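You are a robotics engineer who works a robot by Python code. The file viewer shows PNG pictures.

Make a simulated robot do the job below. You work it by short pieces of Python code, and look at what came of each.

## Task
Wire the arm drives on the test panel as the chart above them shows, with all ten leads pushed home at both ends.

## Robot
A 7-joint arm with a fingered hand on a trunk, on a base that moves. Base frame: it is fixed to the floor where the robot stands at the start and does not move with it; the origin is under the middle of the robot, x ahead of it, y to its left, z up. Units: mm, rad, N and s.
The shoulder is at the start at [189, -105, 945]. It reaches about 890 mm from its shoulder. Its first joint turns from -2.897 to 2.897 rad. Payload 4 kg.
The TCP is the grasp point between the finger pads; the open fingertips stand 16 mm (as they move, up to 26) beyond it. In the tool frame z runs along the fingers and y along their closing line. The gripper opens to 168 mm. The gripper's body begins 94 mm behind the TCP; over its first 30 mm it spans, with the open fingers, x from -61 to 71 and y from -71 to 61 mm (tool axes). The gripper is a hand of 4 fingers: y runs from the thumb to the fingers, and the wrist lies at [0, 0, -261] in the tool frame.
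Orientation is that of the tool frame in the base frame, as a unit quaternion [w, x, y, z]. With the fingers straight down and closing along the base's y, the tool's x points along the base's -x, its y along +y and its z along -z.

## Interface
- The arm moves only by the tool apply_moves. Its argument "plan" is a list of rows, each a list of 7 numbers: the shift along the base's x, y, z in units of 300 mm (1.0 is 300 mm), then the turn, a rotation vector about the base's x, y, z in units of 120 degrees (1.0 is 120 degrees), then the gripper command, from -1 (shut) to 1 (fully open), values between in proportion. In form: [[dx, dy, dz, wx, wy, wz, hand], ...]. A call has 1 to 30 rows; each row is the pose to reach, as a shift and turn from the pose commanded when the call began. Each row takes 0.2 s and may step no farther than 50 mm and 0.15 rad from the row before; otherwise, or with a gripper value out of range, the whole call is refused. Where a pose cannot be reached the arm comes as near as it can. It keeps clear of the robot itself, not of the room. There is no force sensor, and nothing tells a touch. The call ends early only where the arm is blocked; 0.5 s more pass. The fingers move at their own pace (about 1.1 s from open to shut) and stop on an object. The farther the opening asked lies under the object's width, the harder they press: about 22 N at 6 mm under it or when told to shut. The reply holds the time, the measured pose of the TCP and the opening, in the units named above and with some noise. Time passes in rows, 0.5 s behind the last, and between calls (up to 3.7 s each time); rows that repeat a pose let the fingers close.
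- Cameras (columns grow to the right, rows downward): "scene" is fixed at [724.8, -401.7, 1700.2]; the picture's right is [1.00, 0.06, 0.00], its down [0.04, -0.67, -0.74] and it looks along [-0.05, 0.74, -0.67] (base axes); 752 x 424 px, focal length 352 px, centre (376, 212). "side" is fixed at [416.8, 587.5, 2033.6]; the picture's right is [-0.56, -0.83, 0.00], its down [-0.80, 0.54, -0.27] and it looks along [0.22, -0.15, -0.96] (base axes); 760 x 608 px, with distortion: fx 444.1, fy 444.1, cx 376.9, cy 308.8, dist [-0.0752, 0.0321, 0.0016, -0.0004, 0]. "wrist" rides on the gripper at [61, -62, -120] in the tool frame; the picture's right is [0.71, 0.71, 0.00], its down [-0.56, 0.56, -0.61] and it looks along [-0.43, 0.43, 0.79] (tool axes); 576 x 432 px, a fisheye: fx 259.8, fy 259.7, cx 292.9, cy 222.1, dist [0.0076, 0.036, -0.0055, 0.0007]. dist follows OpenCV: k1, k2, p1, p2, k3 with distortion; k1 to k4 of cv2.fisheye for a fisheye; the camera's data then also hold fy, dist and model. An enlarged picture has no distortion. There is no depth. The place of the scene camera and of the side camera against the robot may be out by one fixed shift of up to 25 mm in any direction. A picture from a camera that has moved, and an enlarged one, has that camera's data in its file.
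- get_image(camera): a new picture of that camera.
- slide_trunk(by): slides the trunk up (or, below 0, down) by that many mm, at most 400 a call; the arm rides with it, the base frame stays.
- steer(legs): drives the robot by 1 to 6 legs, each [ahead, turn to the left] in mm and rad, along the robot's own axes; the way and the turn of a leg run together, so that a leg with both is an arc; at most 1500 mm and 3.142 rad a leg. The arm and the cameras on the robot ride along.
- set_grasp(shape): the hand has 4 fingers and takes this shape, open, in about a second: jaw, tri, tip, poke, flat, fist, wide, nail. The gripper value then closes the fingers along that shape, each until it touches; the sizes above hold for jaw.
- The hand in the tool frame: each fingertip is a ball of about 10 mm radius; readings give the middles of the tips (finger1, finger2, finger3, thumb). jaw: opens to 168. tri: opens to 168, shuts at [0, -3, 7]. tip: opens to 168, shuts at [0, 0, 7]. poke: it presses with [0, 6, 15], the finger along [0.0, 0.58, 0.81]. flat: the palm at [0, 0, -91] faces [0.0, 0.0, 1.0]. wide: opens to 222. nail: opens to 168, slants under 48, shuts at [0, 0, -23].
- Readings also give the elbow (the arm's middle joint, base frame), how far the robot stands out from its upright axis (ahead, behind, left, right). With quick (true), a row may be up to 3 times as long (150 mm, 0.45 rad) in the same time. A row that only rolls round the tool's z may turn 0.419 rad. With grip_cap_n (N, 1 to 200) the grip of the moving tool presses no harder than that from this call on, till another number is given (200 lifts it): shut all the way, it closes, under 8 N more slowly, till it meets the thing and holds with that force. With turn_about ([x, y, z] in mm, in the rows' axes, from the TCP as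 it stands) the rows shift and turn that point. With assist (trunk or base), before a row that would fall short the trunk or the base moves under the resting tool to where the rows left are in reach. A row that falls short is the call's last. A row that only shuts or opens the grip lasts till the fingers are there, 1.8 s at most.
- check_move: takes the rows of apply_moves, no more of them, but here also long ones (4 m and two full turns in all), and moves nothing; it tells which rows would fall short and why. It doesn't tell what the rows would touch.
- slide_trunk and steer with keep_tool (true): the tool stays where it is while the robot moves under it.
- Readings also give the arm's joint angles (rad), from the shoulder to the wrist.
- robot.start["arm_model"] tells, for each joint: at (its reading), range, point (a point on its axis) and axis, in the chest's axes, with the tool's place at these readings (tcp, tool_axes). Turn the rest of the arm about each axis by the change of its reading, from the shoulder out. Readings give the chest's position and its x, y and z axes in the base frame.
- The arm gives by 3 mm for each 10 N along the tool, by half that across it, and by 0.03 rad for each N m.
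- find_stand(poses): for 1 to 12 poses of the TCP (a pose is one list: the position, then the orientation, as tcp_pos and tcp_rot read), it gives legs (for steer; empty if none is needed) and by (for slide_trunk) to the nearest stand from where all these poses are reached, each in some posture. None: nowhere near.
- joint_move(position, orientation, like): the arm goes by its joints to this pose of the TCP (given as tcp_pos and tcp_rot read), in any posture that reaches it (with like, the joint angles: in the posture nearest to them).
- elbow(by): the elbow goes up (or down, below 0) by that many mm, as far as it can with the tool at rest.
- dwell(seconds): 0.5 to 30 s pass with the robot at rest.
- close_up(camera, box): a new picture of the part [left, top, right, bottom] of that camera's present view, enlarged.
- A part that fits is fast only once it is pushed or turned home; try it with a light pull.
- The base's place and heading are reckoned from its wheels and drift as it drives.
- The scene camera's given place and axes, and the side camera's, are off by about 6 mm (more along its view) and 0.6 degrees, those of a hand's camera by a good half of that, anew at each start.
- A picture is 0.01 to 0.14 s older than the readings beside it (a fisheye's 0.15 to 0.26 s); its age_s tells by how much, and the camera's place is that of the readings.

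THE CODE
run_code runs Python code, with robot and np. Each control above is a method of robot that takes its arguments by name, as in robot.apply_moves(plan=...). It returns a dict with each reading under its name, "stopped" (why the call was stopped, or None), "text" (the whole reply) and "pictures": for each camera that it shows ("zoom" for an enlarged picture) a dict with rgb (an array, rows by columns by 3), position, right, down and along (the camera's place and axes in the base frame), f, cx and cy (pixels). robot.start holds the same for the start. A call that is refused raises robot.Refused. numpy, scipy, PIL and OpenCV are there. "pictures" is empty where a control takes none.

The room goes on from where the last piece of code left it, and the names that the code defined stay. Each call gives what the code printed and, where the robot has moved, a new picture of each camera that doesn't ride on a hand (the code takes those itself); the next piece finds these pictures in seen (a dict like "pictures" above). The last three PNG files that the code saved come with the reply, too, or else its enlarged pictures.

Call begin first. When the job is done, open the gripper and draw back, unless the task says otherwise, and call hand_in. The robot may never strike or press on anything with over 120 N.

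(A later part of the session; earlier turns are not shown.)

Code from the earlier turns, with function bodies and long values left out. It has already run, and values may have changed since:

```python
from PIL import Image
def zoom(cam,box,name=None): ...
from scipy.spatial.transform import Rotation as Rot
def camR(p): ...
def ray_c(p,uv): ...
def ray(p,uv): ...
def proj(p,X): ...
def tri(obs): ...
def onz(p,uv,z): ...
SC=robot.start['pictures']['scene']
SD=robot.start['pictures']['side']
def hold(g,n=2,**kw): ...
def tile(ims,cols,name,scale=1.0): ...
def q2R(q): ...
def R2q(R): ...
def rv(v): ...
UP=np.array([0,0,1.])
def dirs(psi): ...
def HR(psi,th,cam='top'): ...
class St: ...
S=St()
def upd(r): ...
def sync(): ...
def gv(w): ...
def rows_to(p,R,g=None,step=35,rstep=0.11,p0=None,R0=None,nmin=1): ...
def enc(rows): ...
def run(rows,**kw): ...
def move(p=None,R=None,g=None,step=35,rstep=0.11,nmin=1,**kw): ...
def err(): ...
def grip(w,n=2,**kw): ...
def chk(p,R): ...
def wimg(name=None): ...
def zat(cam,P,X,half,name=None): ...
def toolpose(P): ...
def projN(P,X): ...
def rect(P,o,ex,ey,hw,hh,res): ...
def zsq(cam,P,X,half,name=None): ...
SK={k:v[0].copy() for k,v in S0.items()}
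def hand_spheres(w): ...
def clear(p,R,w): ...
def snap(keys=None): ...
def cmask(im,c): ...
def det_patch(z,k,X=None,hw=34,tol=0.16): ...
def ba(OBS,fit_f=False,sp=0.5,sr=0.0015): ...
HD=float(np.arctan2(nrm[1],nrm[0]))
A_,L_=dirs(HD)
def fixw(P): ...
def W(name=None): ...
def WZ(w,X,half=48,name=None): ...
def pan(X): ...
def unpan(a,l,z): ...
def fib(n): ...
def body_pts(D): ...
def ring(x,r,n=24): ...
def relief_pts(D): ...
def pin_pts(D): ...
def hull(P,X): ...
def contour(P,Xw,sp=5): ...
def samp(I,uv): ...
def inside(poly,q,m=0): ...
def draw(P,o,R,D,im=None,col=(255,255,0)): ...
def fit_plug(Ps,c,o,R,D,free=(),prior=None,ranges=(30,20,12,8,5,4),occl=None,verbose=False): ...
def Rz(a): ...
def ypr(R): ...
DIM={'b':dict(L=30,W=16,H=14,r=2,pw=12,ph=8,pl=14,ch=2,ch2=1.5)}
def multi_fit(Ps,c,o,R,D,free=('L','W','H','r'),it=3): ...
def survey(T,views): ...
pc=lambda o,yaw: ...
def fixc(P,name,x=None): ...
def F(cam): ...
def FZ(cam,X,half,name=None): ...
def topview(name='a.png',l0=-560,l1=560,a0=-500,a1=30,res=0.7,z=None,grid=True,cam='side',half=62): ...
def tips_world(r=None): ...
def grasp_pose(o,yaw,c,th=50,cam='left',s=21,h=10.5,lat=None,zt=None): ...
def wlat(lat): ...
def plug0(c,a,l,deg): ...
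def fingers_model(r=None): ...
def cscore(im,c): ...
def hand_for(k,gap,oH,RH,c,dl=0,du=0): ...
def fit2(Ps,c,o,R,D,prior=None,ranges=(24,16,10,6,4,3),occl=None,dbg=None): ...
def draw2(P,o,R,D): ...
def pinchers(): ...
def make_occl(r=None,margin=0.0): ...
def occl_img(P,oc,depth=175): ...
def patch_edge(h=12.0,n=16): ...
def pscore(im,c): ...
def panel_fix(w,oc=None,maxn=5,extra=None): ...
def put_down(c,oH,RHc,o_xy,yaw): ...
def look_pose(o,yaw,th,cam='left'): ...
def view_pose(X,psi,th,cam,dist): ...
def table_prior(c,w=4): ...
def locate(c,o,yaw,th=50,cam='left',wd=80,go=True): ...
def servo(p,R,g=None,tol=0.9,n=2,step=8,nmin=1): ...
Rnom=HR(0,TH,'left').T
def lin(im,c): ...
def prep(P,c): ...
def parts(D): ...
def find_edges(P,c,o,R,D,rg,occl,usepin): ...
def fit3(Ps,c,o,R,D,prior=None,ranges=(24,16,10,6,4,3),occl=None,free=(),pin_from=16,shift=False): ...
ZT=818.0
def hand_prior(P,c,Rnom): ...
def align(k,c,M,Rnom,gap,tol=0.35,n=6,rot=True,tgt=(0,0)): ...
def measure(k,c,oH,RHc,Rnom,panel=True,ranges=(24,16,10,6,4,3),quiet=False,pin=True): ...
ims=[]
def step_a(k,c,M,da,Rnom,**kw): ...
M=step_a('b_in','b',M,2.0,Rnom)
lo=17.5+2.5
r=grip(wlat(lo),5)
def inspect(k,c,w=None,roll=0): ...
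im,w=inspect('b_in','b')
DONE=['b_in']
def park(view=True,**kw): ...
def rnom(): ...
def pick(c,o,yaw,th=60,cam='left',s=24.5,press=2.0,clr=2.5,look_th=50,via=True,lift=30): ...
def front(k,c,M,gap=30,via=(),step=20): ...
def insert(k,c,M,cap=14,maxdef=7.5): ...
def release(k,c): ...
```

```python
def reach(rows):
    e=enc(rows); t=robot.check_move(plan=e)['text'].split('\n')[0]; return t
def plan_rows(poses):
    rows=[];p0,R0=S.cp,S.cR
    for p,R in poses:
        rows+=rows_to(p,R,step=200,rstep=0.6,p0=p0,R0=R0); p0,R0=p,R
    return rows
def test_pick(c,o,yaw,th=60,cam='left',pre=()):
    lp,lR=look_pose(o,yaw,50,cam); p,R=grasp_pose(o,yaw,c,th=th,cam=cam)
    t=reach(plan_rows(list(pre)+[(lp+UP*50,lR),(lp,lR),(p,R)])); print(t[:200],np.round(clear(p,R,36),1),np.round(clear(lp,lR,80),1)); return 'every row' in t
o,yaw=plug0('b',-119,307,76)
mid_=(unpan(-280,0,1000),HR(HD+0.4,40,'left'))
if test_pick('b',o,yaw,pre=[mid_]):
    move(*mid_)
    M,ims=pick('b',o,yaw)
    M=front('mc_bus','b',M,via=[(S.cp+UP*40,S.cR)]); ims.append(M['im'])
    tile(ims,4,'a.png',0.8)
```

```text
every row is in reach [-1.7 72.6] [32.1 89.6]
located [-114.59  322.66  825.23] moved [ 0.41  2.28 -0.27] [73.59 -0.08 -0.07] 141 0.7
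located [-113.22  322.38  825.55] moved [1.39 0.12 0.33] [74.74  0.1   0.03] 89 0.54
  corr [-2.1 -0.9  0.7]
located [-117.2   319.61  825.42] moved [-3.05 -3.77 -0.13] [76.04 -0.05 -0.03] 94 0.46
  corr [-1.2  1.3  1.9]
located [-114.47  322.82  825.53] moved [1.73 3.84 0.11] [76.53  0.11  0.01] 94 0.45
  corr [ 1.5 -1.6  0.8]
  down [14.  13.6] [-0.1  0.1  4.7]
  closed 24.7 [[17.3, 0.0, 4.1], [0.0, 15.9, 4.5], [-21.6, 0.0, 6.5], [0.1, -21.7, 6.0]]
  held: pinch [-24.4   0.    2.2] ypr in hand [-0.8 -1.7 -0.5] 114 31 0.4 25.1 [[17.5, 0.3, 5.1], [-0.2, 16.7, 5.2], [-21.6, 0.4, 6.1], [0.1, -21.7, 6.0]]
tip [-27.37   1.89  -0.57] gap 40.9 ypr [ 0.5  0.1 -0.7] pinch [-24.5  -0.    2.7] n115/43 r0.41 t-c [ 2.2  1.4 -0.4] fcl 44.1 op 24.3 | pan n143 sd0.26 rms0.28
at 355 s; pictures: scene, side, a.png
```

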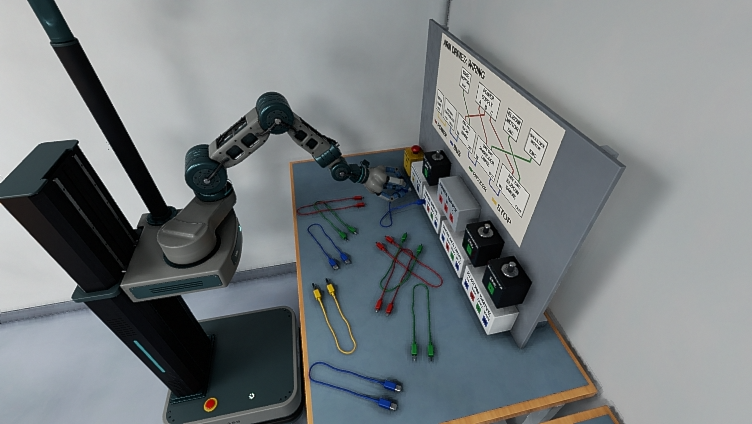

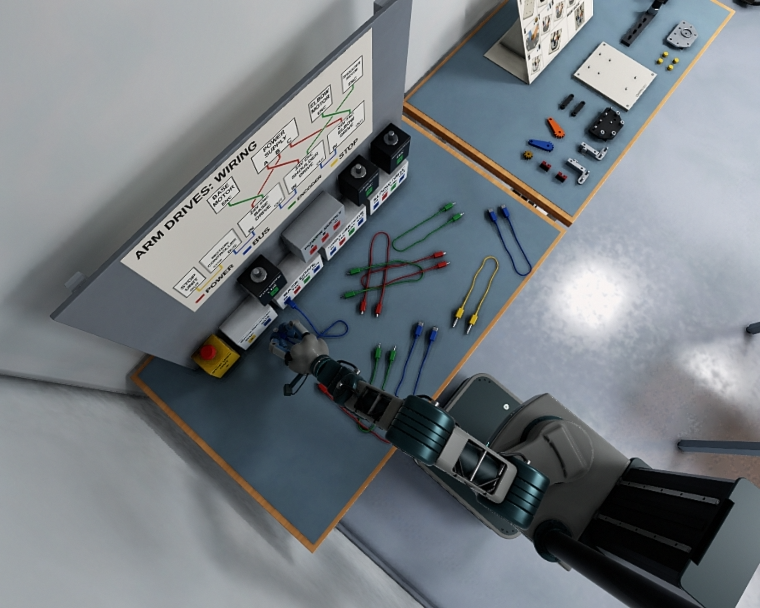

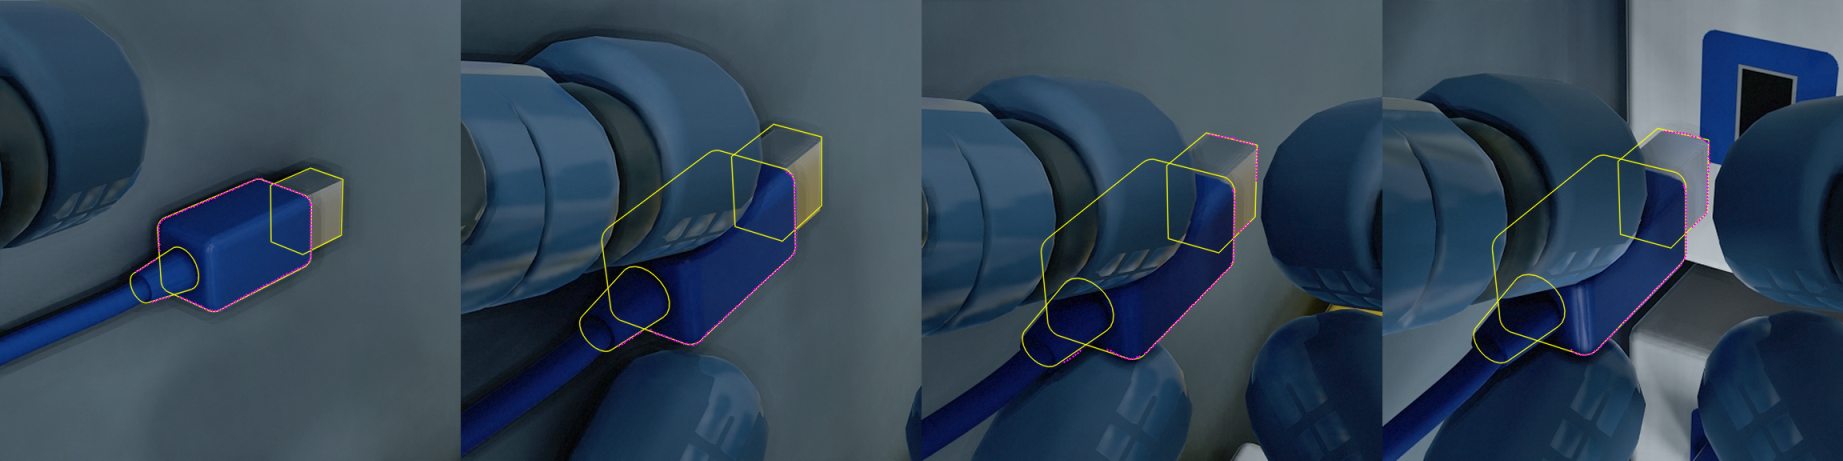

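```python
M,ims,ok=insert('mc_bus','b',M); print(ok)
if ok: release('mc_bus','b')
tile(ims+[FZ('scene',SK['mc_bus'],32)['rgb']],2,'a.png',0.8)
```

```text
tip [-8.6   0.7   0.41] gap 22.1 ypr [ 0.8  0.3 -1.3] pinch [-24.4  -0.    2.8] n117/45 r0.6 t-c [ 1.7  1.9 -0.1] fcl 26.3 op 24.3 | pan n219 sd0.19 rms0.39
tip [-3.26 -1.11  0.53] gap 16.8 ypr [-0.6  0.4 -3. ] pinch [-24.4  -0.1   2.7] n114/44 r0.58 t-c [1.5 1.8 0.3] fcl 21.6 op 25.4 | pan n224 sd0.18 rms0.49
tip [-2.46  0.65  0.04] gap 16.0 ypr [ 0.7 -0.1  0.6] pinch [-24.5  -0.    2.8] n124/46 r0.54 t-c [1.9 1.9 0.5] fcl 19.2 op 25.3 | pan n211 sd0.19 rms0.36
tip [-2.39  0.66  0.04] gap 15.9 ypr [ 0.6 -0.1  0.7] pinch [-24.5  -0.1   2.8] n118/46 r0.53 t-c [2.5 2.6 0.5] fcl 19.2 op 25.3 | pan n212 sd0.19 rms0.36
tip [-3.52  0.02 -0.11] gap 17.0 ypr [ 0.6 -0.1  0.7] pinch [-24.5  -0.1   2.8] n116/45 r0.53 t-c [1.9 2.6 0.4] fcl 20.9 op 25.3 | pan n213 sd0.18 rms0.43
tip [ 0.26 -0.62 -0.55] gap 13.2 ypr [-0.  -0.4  2.6] pinch [-24.6  -0.1   2.7] n68/0 r0.58 t-c [2.6 2.3 0.1] fcl 16.7 op 25.3 | pan n207 sd0.18 rms0.57
tip [ 2.49 -0.1  -0.23] gap 11.0 ypr [-0.1 -0.9  3.2] pinch [-24.3   0.    2.6] n61/0 r0.47 t-c [2.2 2.8 0.6] fcl 13.4 op 25.4 | pan n214 sd0.18 rms0.41
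tip [ 4.2  -0.26  0.43] gap 9.3 ypr [ 0.4 -0.8  3.1] pinch [-24.7  -0.    2.9] n29/0 r0.59 t-c [0.5 2.7 0.5] fcl 20.1 op 24.2 | pan n204 sd0.18 rms0.51
tip [6.82 0.28 0.  ] gap 6.7 ypr [ 1.7 -2.5  3.8] pinch [-24.8   0.    2.5] n35/0 r0.42 t-c [0.2 2.5 0.9] fcl 17.9 op 24.4 | pan n141 sd0.19 rms0.46
tip [ 7.79 -0.08 -0.05] gap 5.7 ypr [ 1.1 -2.4  2.4] pinch [-24.2   0.    2.7] n31/0 r0.44 t-c [-1.3  2.4  0.8] fcl 16.1 op 24.5 | pan n137 sd0.19 rms0.39
tip [ 9.15  0.28 -0.1 ] gap 4.3 ypr [ 0.9 -2.3  3.3] pinch [-23.8   0.1   2.3] n35/0 r0.56 t-c [-2.6  3.   0.2] fcl 14.4 op 24.8 | pan n144 sd0.18 rms0.43
tip [ 7.77  0.4  -0.18] gap 5.7 ypr [ 0.6 -3.   2.1] pinch [-22.7   0.1   2.3] n35/0 r0.42 t-c [-3.9  3.2  0.3] fcl 12.9 op 24.9 | pan n145 sd0.19 rms0.44
tip [12.58 -0.37  0.31] gap 0.9 ypr [-0.4 -0.6  2.7] pinch [-23.3   0.    2.8] n37/0 r0.71 t-c [-2.4  3.  -0.1] fcl 9.8 op 24.7 | pan n145 sd0.18 rms0.51
tip [12.87 -0.39  0.32] gap 0.6 ypr [-1.2 -0.6  3.3] pinch [-23.1   0.1   2.6] n35/0 r0.64 t-c [-3.9  3.5 -0.2] fcl 9.4 op 25.0 | pan n146 sd0.18 rms0.53
tip [12.74 -0.44  0.39] gap 0.8 ypr [-1.4 -0.6  3.6] pinch [-22.6   0.1   2.2] n35/0 r0.57 t-c [-5.7  3.5 -0.3] fcl 9.4 op 24.7 | pan n145 sd0.18 rms0.62
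tip [12.22  0.32 -0.24] gap 1.3 ypr [ 0.5 -1.5  2.3] pinch [-23.2   0.1   2.4] n60/0 r0.39 t-c [1.7 3.4 0.4] fcl 7.2 op 24.1 | pan n149 sd0.18 rms0.52
  pull -0.2 gap 0.8 -> 1.3
True
at 379 s; pictures: scene, side, a.png
```

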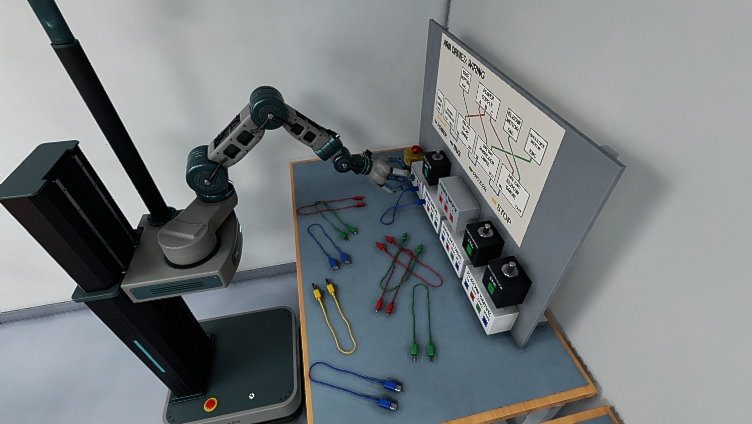

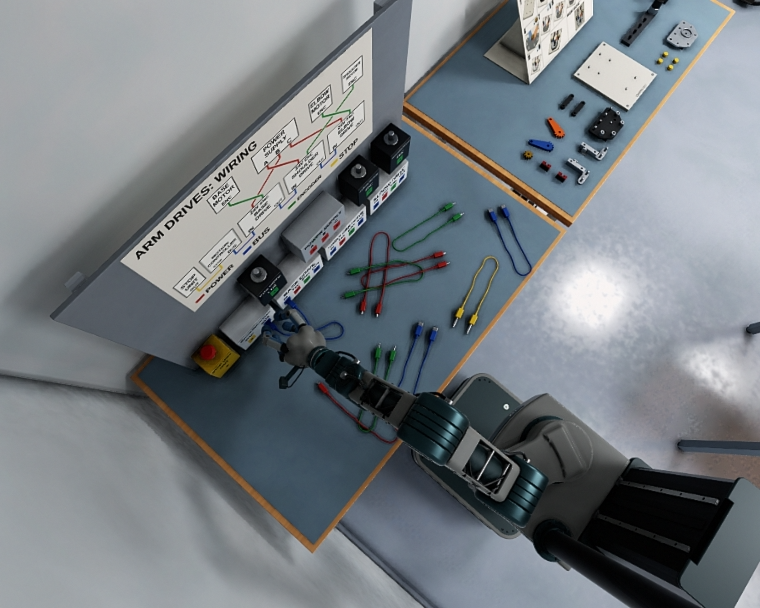

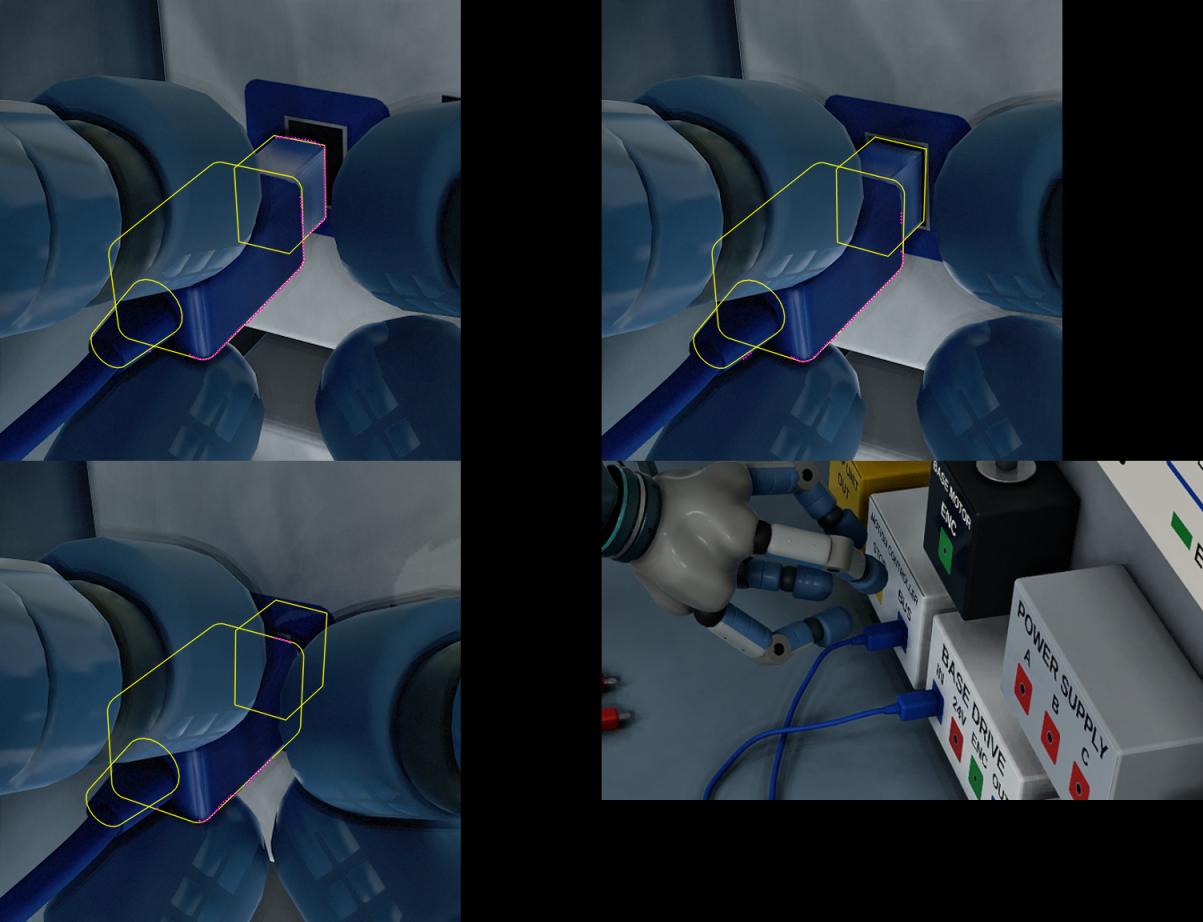

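```python
def locate(c,o,yaw,th=50,cam='left',wd=80,go=True,pose=None,wz=1.3,roll=0):
    if go:
        p,R=pose if pose is not None else look_pose(o,yaw,th,cam); move(p,R,g=gv(wd),step=25)
    upd(robot.dwell(seconds=0.6))
    w=W(); z=WZ(w,o-(10 if c!='y' else 0)*dirs(yaw)[0]); oc=make_occl(margin=2); o1,R1=o,Rz(yaw)
    if go: o1,R1,q=fit2([z],c,o,R1,DIM[c],prior=table_prior(c),occl=oc,ranges=(70,50,30,20,12))
    o1,R1,q=fit3([z],c,o1,R1,DIM[c],prior=lambda oo,RR: np.r_[(oo[2]-ZT-DIM[c]['H']/2)*wz,RR[2,0]*60,RR[2,1]*60],occl=oc,ranges=(12,8,5,4,3) if go else (30,20,12,8,5,4,3),pin_from=12)
    print('located',pan(o1).round(1),'moved',(o1-o).round(1),ypr(Rz(-HD)@R1).round(1),q['n'],q['npin'],q['rms']); S.lq=q
    if q['n']<60 or q['rms']>1.0:
        tile([draw2(z,o1,R1,DIM[c]),w['rgb']],2,'a.png'); raise RuntimeError('poor fit')
    return o1,np.arctan2(R1[1,0],R1[0,0]),draw2(z,o1,R1,DIM[c]),w
def pick(c,o,yaw,th=57,cam='left',s=23.5,press=1.2,clr=2.5,look_th=50,via=True,lift=30):
    S.th=th; S.cam=cam; ims=[]
    p,R=look_pose(o,yaw,look_th,cam)
    if via: move(p+UP*50,R,g=gv(80),grip_cap_n=200)
    o,yaw,im,w=locate(c,o,yaw,look_th,cam); ims.append(im); o[2]=ZT+DIM[c]['H']/2
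    LO=DIM[c]['W']/2+10+clr
    p,R=grasp_pose(o,yaw,c,th=th,cam=cam,lat=LO,h=16,s=s+1.5)
    move(p+UP*30,R,g=gv(wlat(LO)),step=20); grip(wlat(LO),6)
    b=S.cp-S.p; move(p+0.7*b,R,step=8)
    for it in range(2):
        o,yaw,im,w=locate(c,o,yaw,go=False); pt=w['tool'][0]
        p,R=grasp_pose(o,yaw,c,th=th,cam=cam,lat=LO,h=16,s=s+1.5,zt=0.5*ZT+0.5*(o[2]-DIM[c]['H']/2)); d=p-pt; dl=Rz(yaw).T@d; print('  corr',dl.round(1))
        if np.abs(dl[:2]).max()<1.6 or it==1: break
        move(S.cp+np.r_[0.8*d[:2],0],R,step=5)
    ims.append(im)
    move(S.cp+np.r_[0.7*d[:2],0]+UP*(0.8*d[2]-6-press),R,step=3); T=tips_world()[pinchers()]; print('  down',(T[:,2]-ZT).round(1),err()[0].round(1))
    S.wg=19 if DIM[c]['W']>14 else 16
    r=grip(S.wg,6,grip_cap_n=7)
    move(S.cp+UP*lift,step=8); upd(robot.dwell(seconds=0.8))
    f=np.array(S.r['fingertips'])[pinchers()].mean(0); RH=rnom(); oH=f+RH@np.array([s-0.5,0,-3.2])
    M=measure('b_in',c,oH,RH,RH,panel=False,quiet=True,ranges=(36,24,16,10,6,4,3)); ims.append(M['im'])
    print('  held: pinch',M['m'].round(1),'ypr in hand',ypr(RH.T@M['RH']).round(1),M['q']['n'],M['q']['npin'],M['q']['rms'],S.r['opening'],S.r['fingertips'])
    return M,ims
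def turn_to(p,R,ccw=None,step=30):
    move(p,R,step=step)
def vpose(o,yaw,c,cam,h=10.3):
    R=HR(yaw,0,cam); return np.r_[(o-14*dirs(yaw)[0])[:2],ZT+h+6.6],R
def vpick(c,o,yaw,cam):
    p,R=vpose(o,yaw,c,cam); cd=R@np.array([1,-1,0])/2**.5
    move(p+UP*110+cd*20,R,g=gv(70),grip_cap_n=200)
    o,yaw,im,w=locate(c,o,yaw,wd=70,pose=(p+UP*45+cd*25,R))
    p,R=vpose(o,yaw,c,cam); LO=DIM[c]['W']/2+13
    move(p+UP*30,R,g=gv(wlat(LO)),step=20); grip(wlat(LO),5); b=0.7*(S.cp-S.p)
    move(p+b+UP*0.5,R,step=6); r=grip(19 if DIM[c]['W']>14 else 16,6,grip_cap_n=7)
    move(S.cp+UP*25,step=8); upd(robot.dwell(seconds=0.5)); S.vb=b; S.vcam=cam; S.vyaw=yaw
    w=W(); z=WZ(w,S.p+S.R[:,2]*8); print('  vheld',S.r['opening'],S.r['fingertips'])
    return [im,(np.clip((z['rgb']/255.)**0.65,0,1)*255).astype(np.uint8)]
def vcarry(c,pts,step=20):
    rows=[];p0,R0=S.cp,S.cR; y0=S.vyaw
    for a,l,h,deg in pts:
        y=HD+np.deg2rad(deg); p1=unpan(a,l,ZT+16.9+h)+S.vb; n=int(max(1,np.ceil(np.linalg.norm(p1-p0)/step),np.ceil(abs(y-y0)/0.11)))
        rows+=[(p0+(p1-p0)*k/n,HR(y0+(y-y0)*k/n,0,S.vcam),S.g) for k in range(1,n+1)]; p0,y0=p1,y
    run(rows); S.vyaw=y0
def vplace(c,a,l,deg):
    vcarry(c,[(a,l,20,deg)]); vcarry(c,[(a,l,0.3,deg)],step=6); grip(wlat(DIM[c]['W']/2+13.5),5); move(S.cp+UP*45,step=12)
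    return plug0(c,a,l,deg)
move(unpan(-200,200,980),g=gv(120))
move(unpan(-190,-30,940),HR(HD,15,'left'),g=gv(150)); robot.dwell(seconds=0.5)
w=W(); z=WZ(w,unpan(-150,-40,822),110); 
im=rect(z,unpan(-150,-40,823),-L_,-A_,130,110,0.25); Image.fromarray((np.clip((im/255.)**0.65,0,1)*255).astype(np.uint8)).save('a.png')
```

```text
at 383 s; pictures: scene, side, a.png
```

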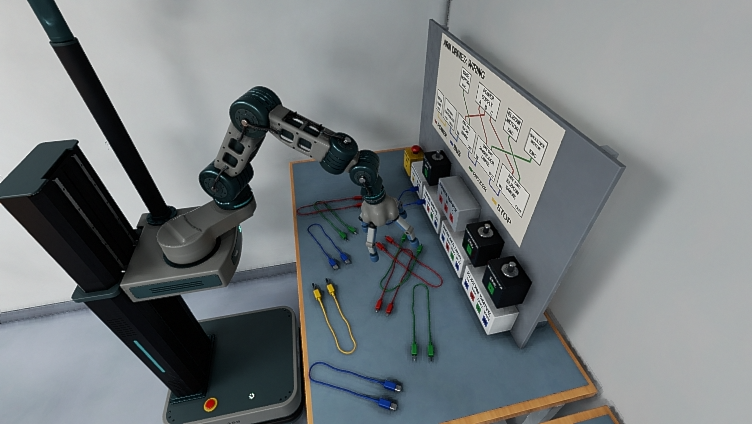

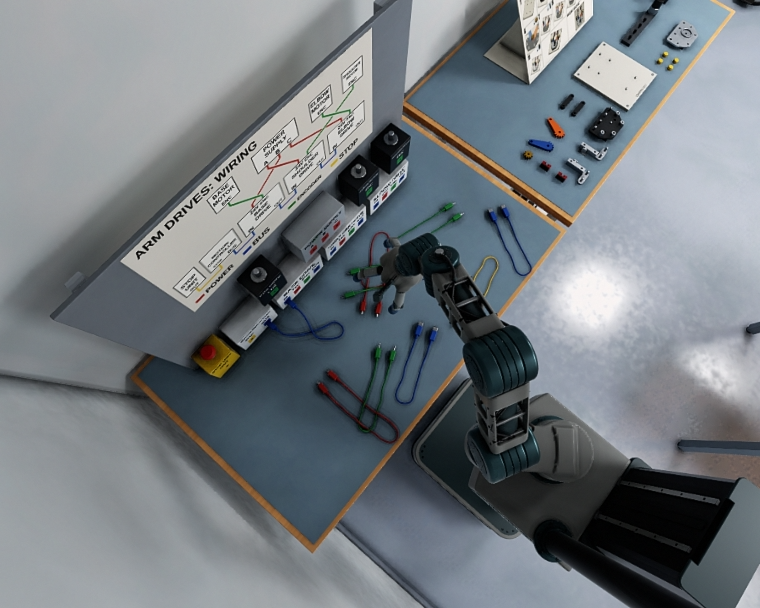

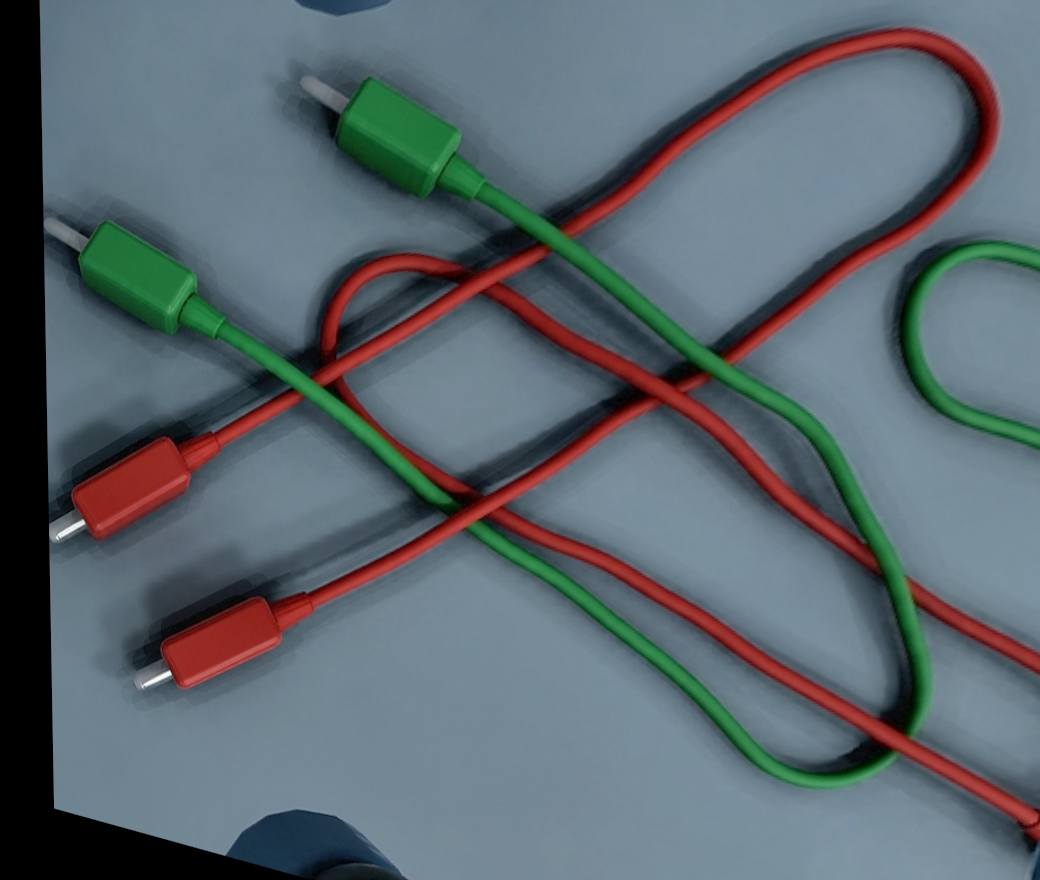

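```python
print([pan(onz(fixc(SD,'side'),uv,0)).round() for uv in [(10,378),(120,398),(345,530),(420,605)]],[pan(onz(fixc(SD,'side'),uv,ZT)).round() for uv in [(312,553),(131,375)]])
o,yaw=plug0('y',-385,-102,100)
mid_=(unpan(-330,-60,990),HR(HD+0.8,35,'left'))
ok=test_pick('y',o,yaw,th=57,pre=[mid_])
p,R=grasp_pose(o,yaw,'y',th=57)
route=[(p,R),(unpan(-360,-160,1050),HR(HD+1.2,57,'left')),(unpan(-340,-170,1320),HR(HD+0.3,57,'left')),(unpan(-250,200,1320),HR(HD+0.3,57,'left')),(unpan(-160,490,1320),HR(HD+0.5,57,'left')),(unpan(-380,430,1000),HR(HD+0.5,57,'left')),(unpan(-300,350,900),HR(HD+0.2,57,'left'))]
print(reach(plan_rows([mid_]+route)))
if ok:
    move(*mid_); M,ims=pick('y',o,yaw); tile(ims,3,'a.png',0.8)
```

```text
[array([1045., 1221.,    0.]), array([572., 939.,   0.]), array([-575.,  689.,    0.]), array([-1000.,   711.,     0.])] [array([-478.,  625.,  818.]), array([202., 618., 818.])]
would fall short: row 4 (row 4: joint 5 at its end (1 is at the shoulder); short by 7.0 mm and 0.07 rad; another posture of the arm reaches the last pose; with assist the robot looks for a place from  [ -1.6 286.5] [ 32.1 297.4]
would fall short: row 6, 7, 8, 9 (row 6: joint 5 at its end (1 is at the shoulder); short by 102.0 mm and 0.279 rad; another posture of the arm reaches the last pose; with assist the robot looks for a place from which the rows are in reach)
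at 383 s; pictures: scene, side
```

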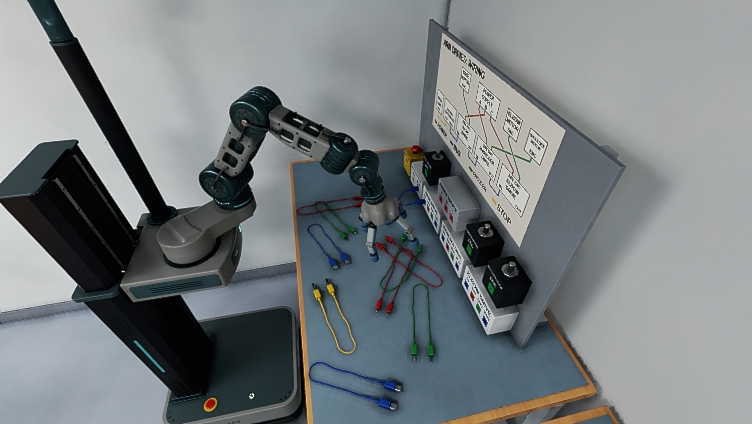

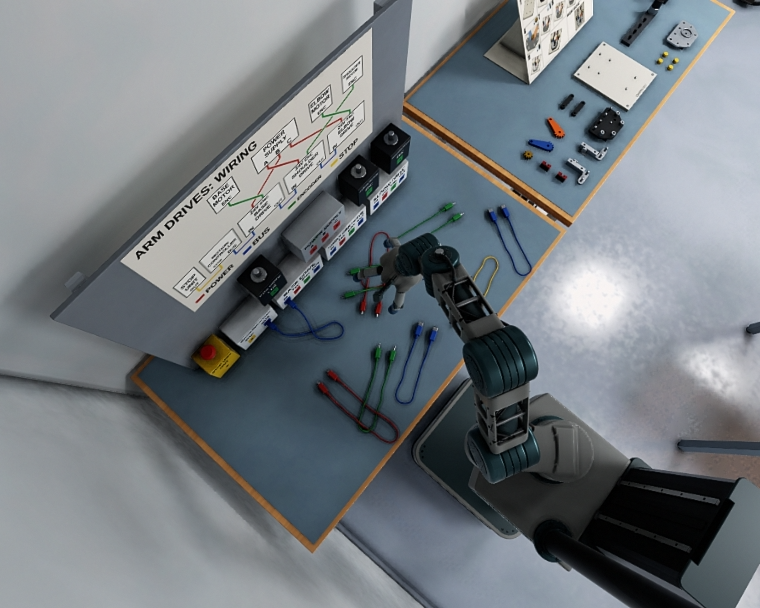

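```python
o,yaw=plug0('y',-385,-102,100)
p,R=vpose(o,yaw,'y','left')
route=[(p+UP*110,R),(p,R),(unpan(-350,-170,1000),HR(HD+0.9,0,'left')),(unpan(-320,-200,1150),HR(HD,20,'left')),(unpan(-300,-200,1330),HR(HD-0.3,55,'left')),(unpan(-250,200,1330),HR(HD+0.2,55,'left')),(unpan(-160,490,1330),HR(HD+0.5,55,'left')),(unpan(-300,460,1100),HR(HD+0.5,20,'left')),(unpan(-400,430,950),HR(HD,0,'left'))]
t=reach(plan_rows(route)); print(t)
if 'every' in t:
    ims=vpick('y',o,yaw,'left'); tile(ims,2,'a.png')
```

```text
every row is in reach
located [-386.8  -86.4  824.9] moved [ 0.1  2.  -0.6] [102.9  -0.2  -0.4] 292 116 0.29
  vheld 28.0 [[19.8, 0.3, 5.9], [-0.2, 20.7, 6.3], [-19.7, 0.3, 5.1], [-1.3, -22.0, 6.0]]
at 394 s; pictures: scene, side, a.png
```

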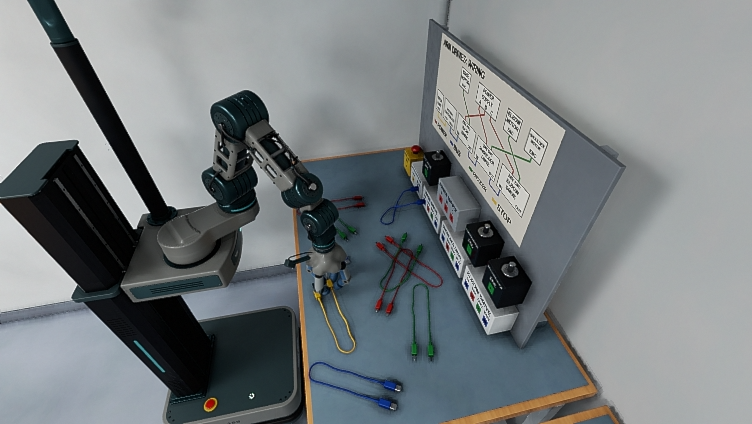

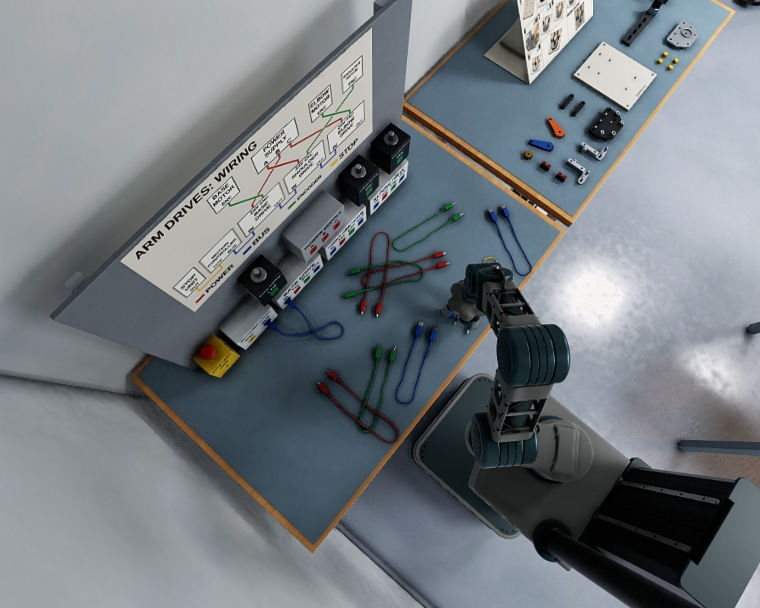

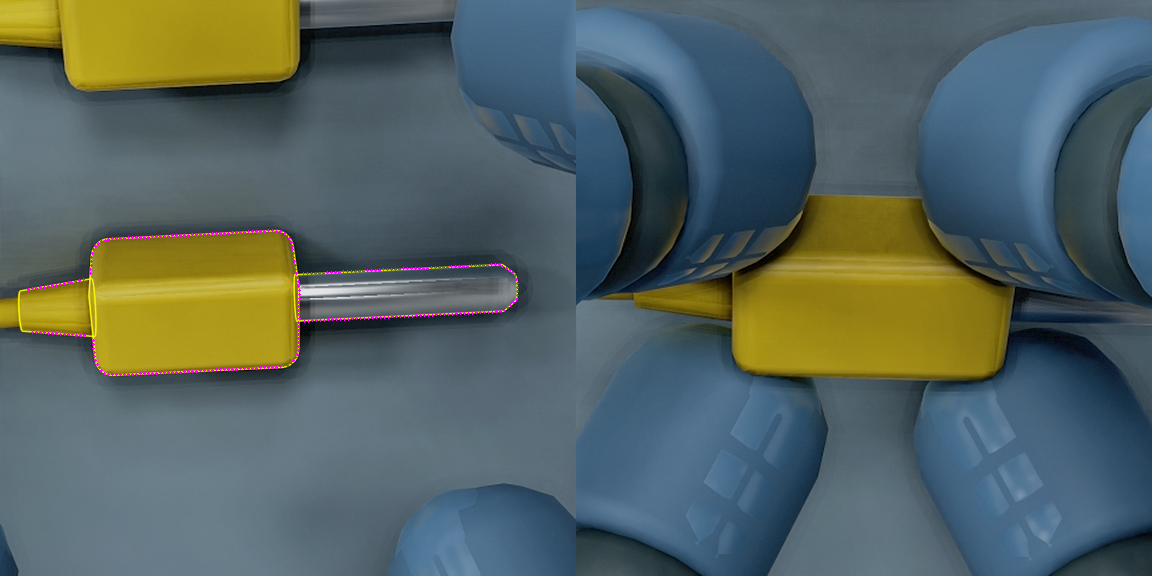

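```python
for p,R in route[2:4]: move(p,R,step=20,rstep=0.07,grip_cap_n=10)
move(unpan(-330,-190,1335),HR(HD-0.3,55,'left'),step=14,rstep=0.06)
r=upd(robot.dwell(seconds=2)); print(r['opening'],r['fingertips'],S.q)
tile([FZ('scene',unpan(-330,-190,1000),130)['rgb'],FZ('side',unpan(-330,-190,1000),130)['rgb']],2,'a.png')
```

```text
27.1 [[18.8, -0.8, 4.6], [-0.2, 20.7, 6.3], [-18.8, -0.1, 4.6], [0.2, -22.6, 6.4]] [ 0.75  0.38 -0.48  1.59 -1.22  0.85  1.32]
at 406 s; pictures: scene, side, a.png
```

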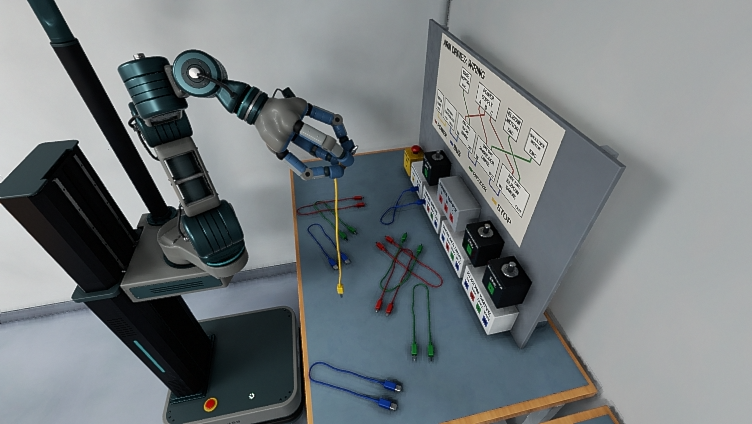

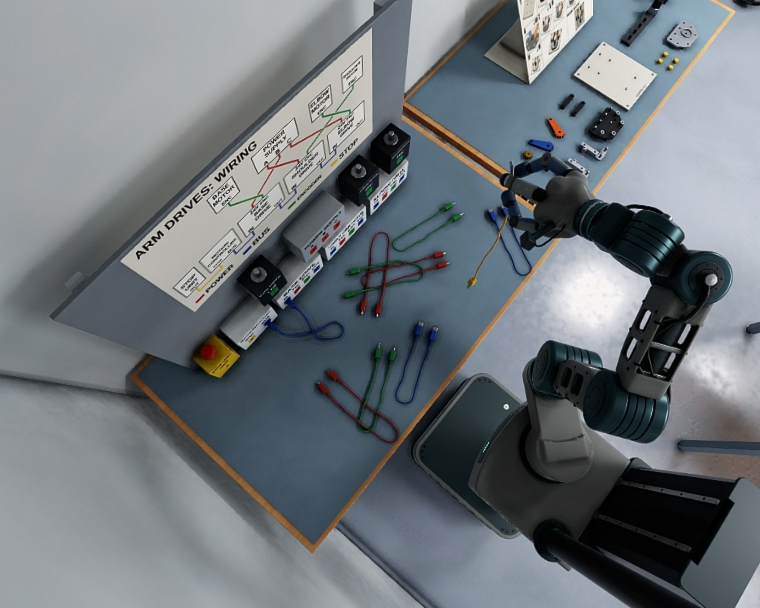

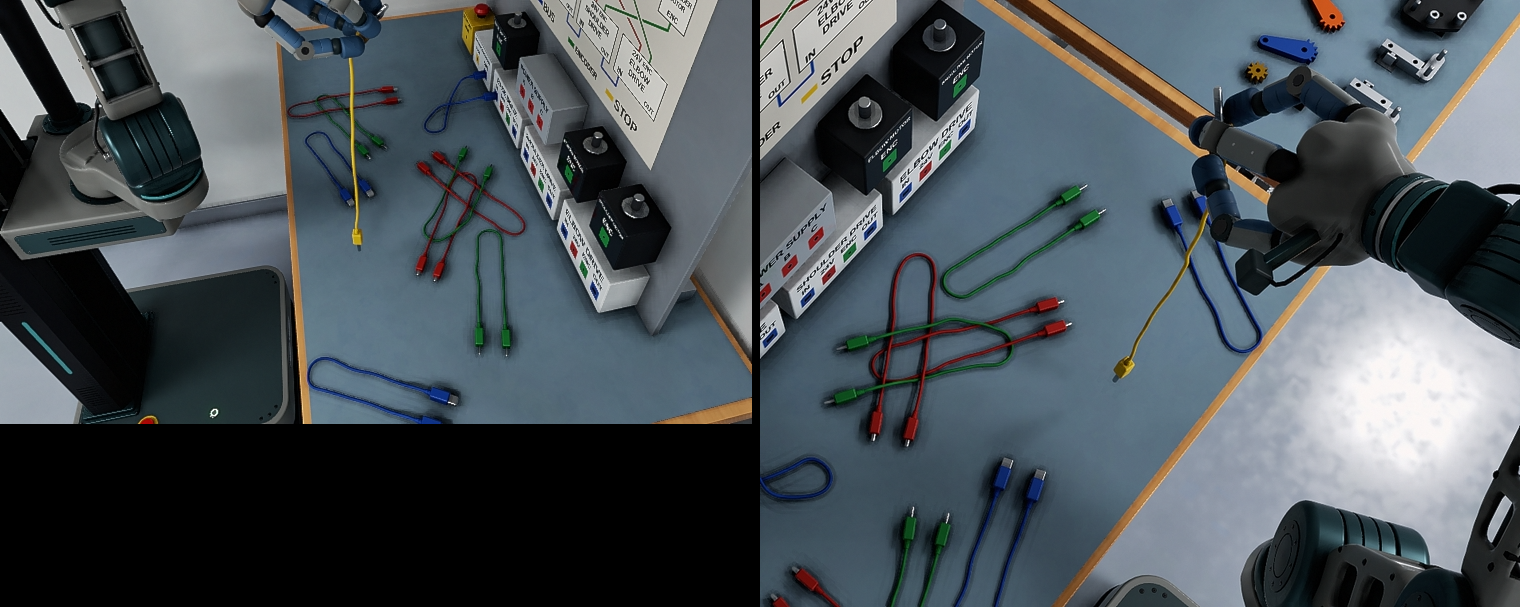

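```python
X,e=tri([(fixc(SC,'scene'),(341.5,297)),(fixc(SD,'side'),(469,289))]); print(pan(X),e,pan(S.p))
hang=S.p[2]-X[2]; print(hang)
if X[2]>ZT+22:
    t=reach(plan_rows([(unpan(-260,200,1335),HR(HD+0.2,55,'left')),(unpan(-130,500,1335),HR(HD+0.5,55,'left'))])); print(t)
    move(unpan(-260,200,1335),HR(HD+0.2,55,'left'),step=20); move(unpan(-130,500,1335),HR(HD+0.5,55,'left'),step=16); robot.dwell(seconds=3)
    tile([FZ('scene',unpan(-130,500,1000),100)['rgb'],FZ('side',unpan(-130,500,1000),130)['rgb']],2,'a.png')
```

```text
[-361.27 -161.37  864.38] [2.32, 2.32] [-328.47 -188.25 1335.7 ]
471.3236921601954
would fall short: row 4 (row 4: the arm is stretched; short by 10.0 mm and 0.0 rad; no clear posture reaches the last pose from here; it does with the base 100.0 mm ahead and 0.0 to the left; it does with the tool turned by [0.209, -0.052, 0.157] rad about the base axes; with assist the robot looks for a place from which the rows are in reach)
at 421 s; pictures: scene, side, a.png
```

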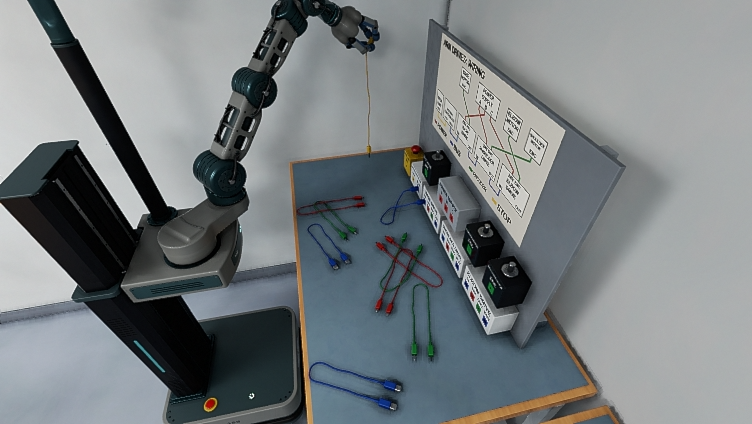

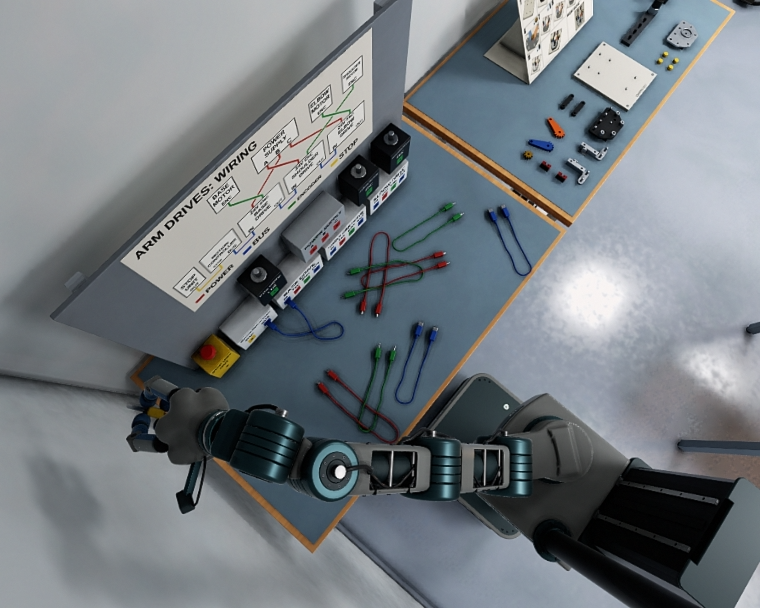

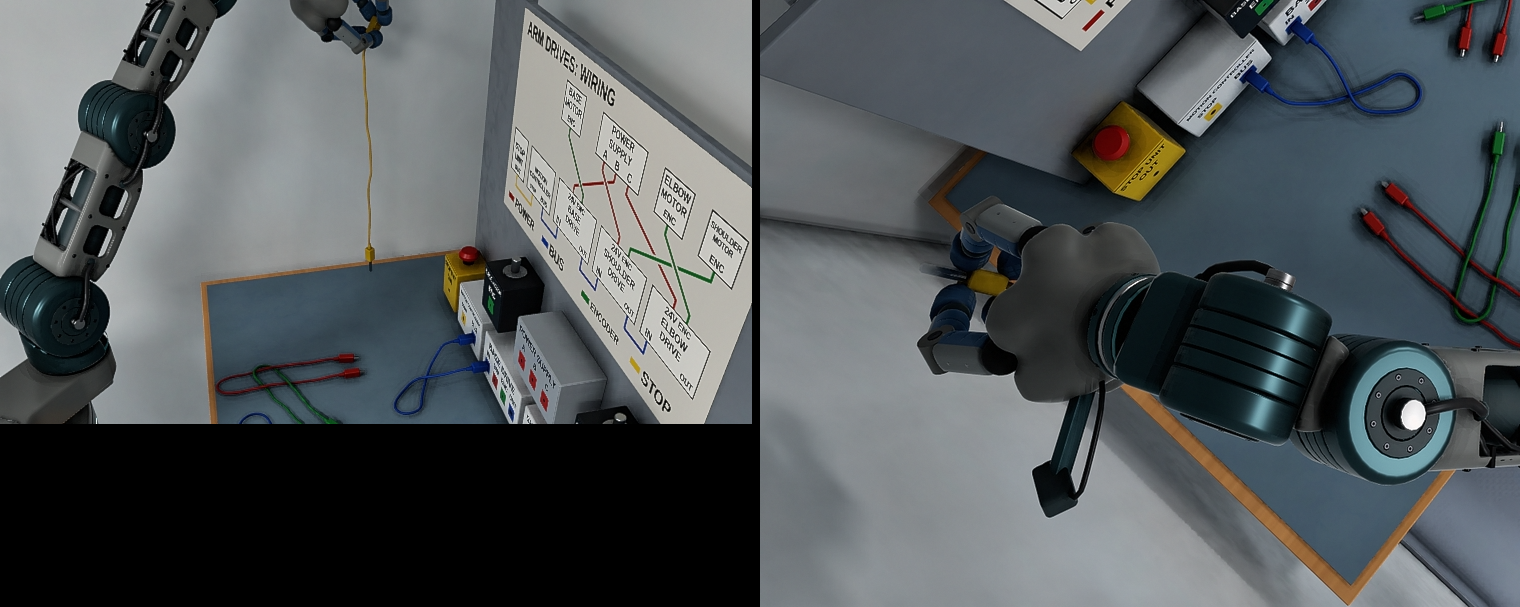

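```python
print(S.r['text']); print(err())
if np.linalg.norm(err()[0])>4: sync()
move(unpan(-140,495,1300),HR(HD+0.5,55,'left'),step=10); robot.dwell(seconds=1.5)
move(unpan(-200,495,1270),HR(HD+0.45,50,'left'),step=8)
move(unpan(-300,485,1170),HR(HD+0.3,30,'left'),step=12)
move(unpan(-370,460,1040),HR(HD,0,'left'),step=14)
S.vyaw=HD; print(err())
tile([FZ('scene',unpan(-250,480,850),60)['rgb'],FZ('side',unpan(-250,480,850),100)['rgb']],2,'a.png')
```

```text
time: 417.1
tcp_pos: [624.5, 864.3, 1335.8]
tcp_rot: [0.001, 0.629, 0.624, 0.463]
opening: 26.9
shape: jaw
fingertips: [[18.8, -0.8, 4.6], [0.3, 21.5, 5.3], [-18.8, -0.1, 4.6], [0.0, -21.2, 5.9]]
joint angles: [-0.852, 0.206, 0.583, 0.391, 0.293, 1.192, 0.588]
elbow: [322.0, 557.2, 1294.7]
out of reach, approached as far as the arm can: row 21 (row 21: the arm is stretched; short by 8.0 mm and 0.0 rad)
joints allow a turn about the tool's z of: [2.443, -3.665]
trunk travel left (down, up): [-582.0, 8.0]
robot x, y, heading: [84.7, 252.2, 0.262]
stands out: [708.0, 257.0, 495.0, 267.0]
chest position: [84.4, 256.2, 1097.2]
chest axes: [[0.9656, 0.26, 0.0003], [-0.26, 0.9656, -0.0002], [-0.0004, 0.0001, 1.0]]
(array([-1.85, -7.9 ,  0.8 ]), array([ 0.19, -0.07, -0.2 ]))
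(array([1.97, 0.53, 0.7 ]), array([-0.37,  0.18,  0.2 ]))
at 433 s; pictures: scene, side, a.png
```

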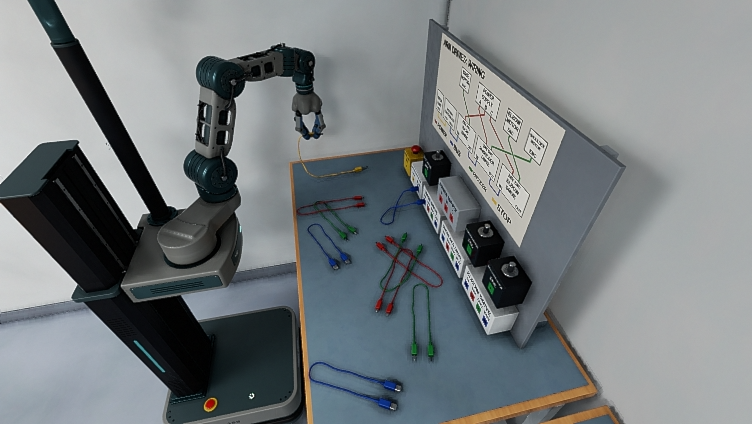

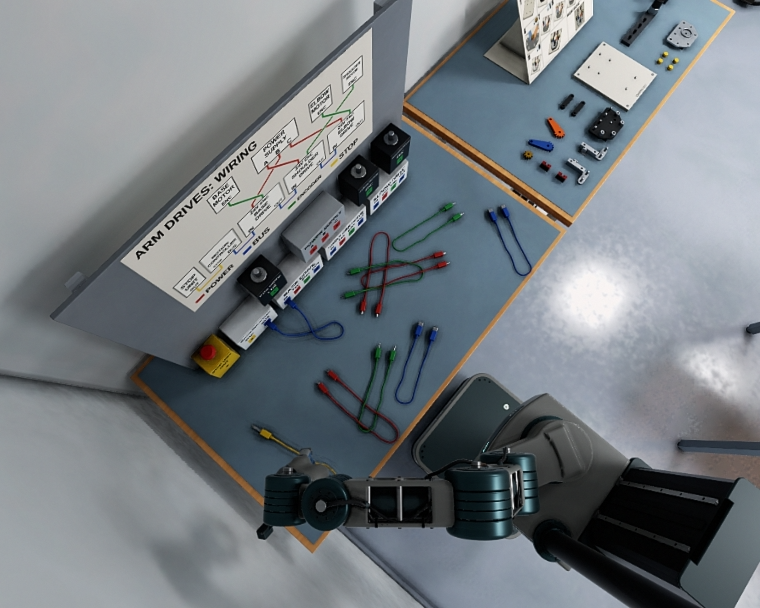

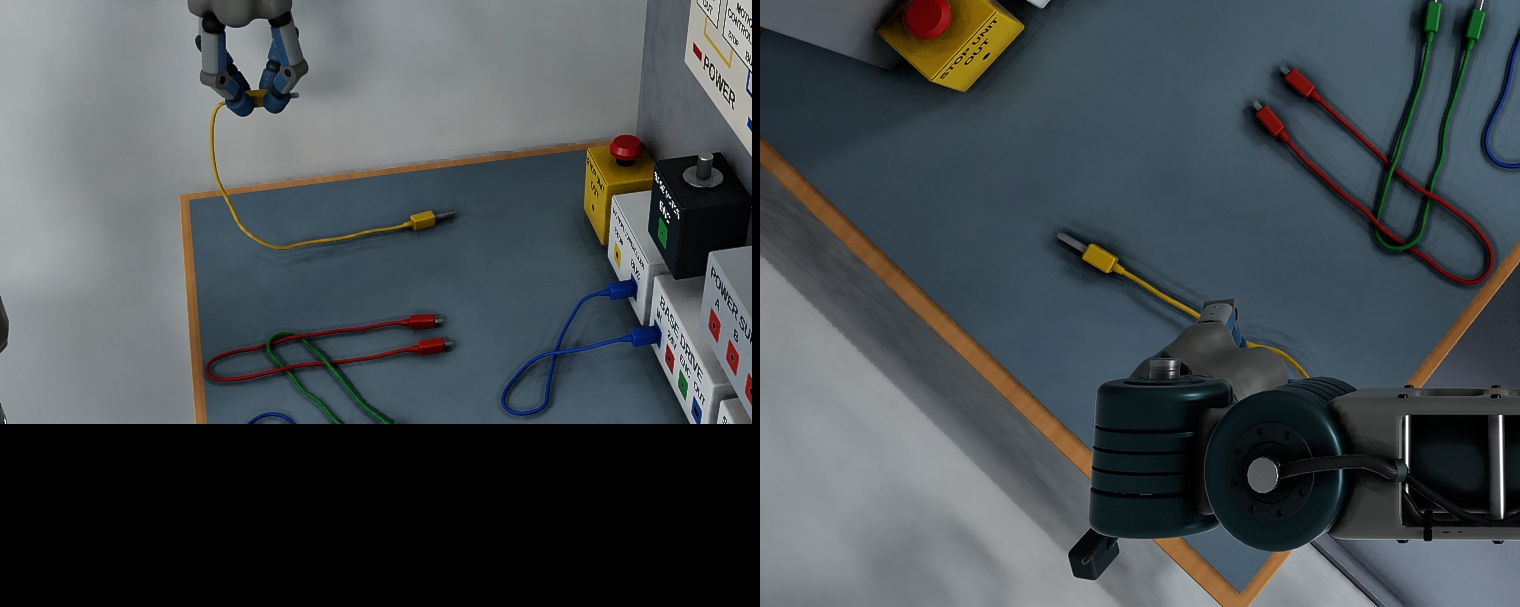

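```python
def run(rows,**kw):
    while rows:
        k=min(len(rows),30)
        while k>1 and max(Rot.from_matrix(r_[1]@S.cR.T).magnitude() for r_ in rows[:k])>2.0: k-=1
        ch,rows=rows[:k],rows[k:]
        r=upd(robot.apply_moves(plan=enc(ch),**kw))
        S.cp,S.cR,S.g=ch[-1][0].copy(),ch[-1][1].copy(),ch[-1][2]
        if r['stopped'] or 'out of reach' in r['text']:
            print('STOPPED',r['text']); S.cp=S.p.copy(); S.cR=S.R.copy(); raise RuntimeError('stopped')
    return r
vcarry('y',[(-300,410,130,-10),(-200,385,50,-10)],step=15)
o,yaw=vplace('y',-150,375,-10)
M,ims=pick('y',o,yaw)
M=front('mc_stop','y',M,gap=25); ims.append(M['im']); tile(ims,4,'a.png',0.8)
```

```text
located [-131.2  369.6  825.2] moved [ 5.7 -1.5 -0.3] [-7.8 -1.9  0. ] 168 29 0.65
located [-130.2  368.1  824.8] moved [ 1.3 -1.2 -0.7] [-6.  -1.6 -0.3] 108 32 0.57
  corr [-0.7 -2.8  0.2]
located [-130.   368.3  825.3] moved [0.1 0.3 0.5] [ 1.1 -0.4 -0.3] 92 39 0.88
  corr [ 0.1 -2.7  0.2]
  down [12.  11.5] [ 1.  -0.5  1.2]
  held: pinch [-18.    0.3   1. ] ypr in hand [-4.4 -4.3  1.5] 107 27 0.5 24.0 [[13.2, 0.9, 2.0], [-0.5, 10.6, 1.7], [-20.6, 0.1, 6.4], [0.4, -19.9, 6.1]]
tip [-22.3    1.29  -1.33] gap 52.3 ypr [ 0.1 -0.3 -0.2] pinch [-18.3   0.3   1.3] n106/28 r0.57 t-c [ 2.5  1.3 -0.8] fcl 53.8 op 23.9 | pan n74 sd0.43 rms0.33
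at 459 s; pictures: scene, side, a.png
```

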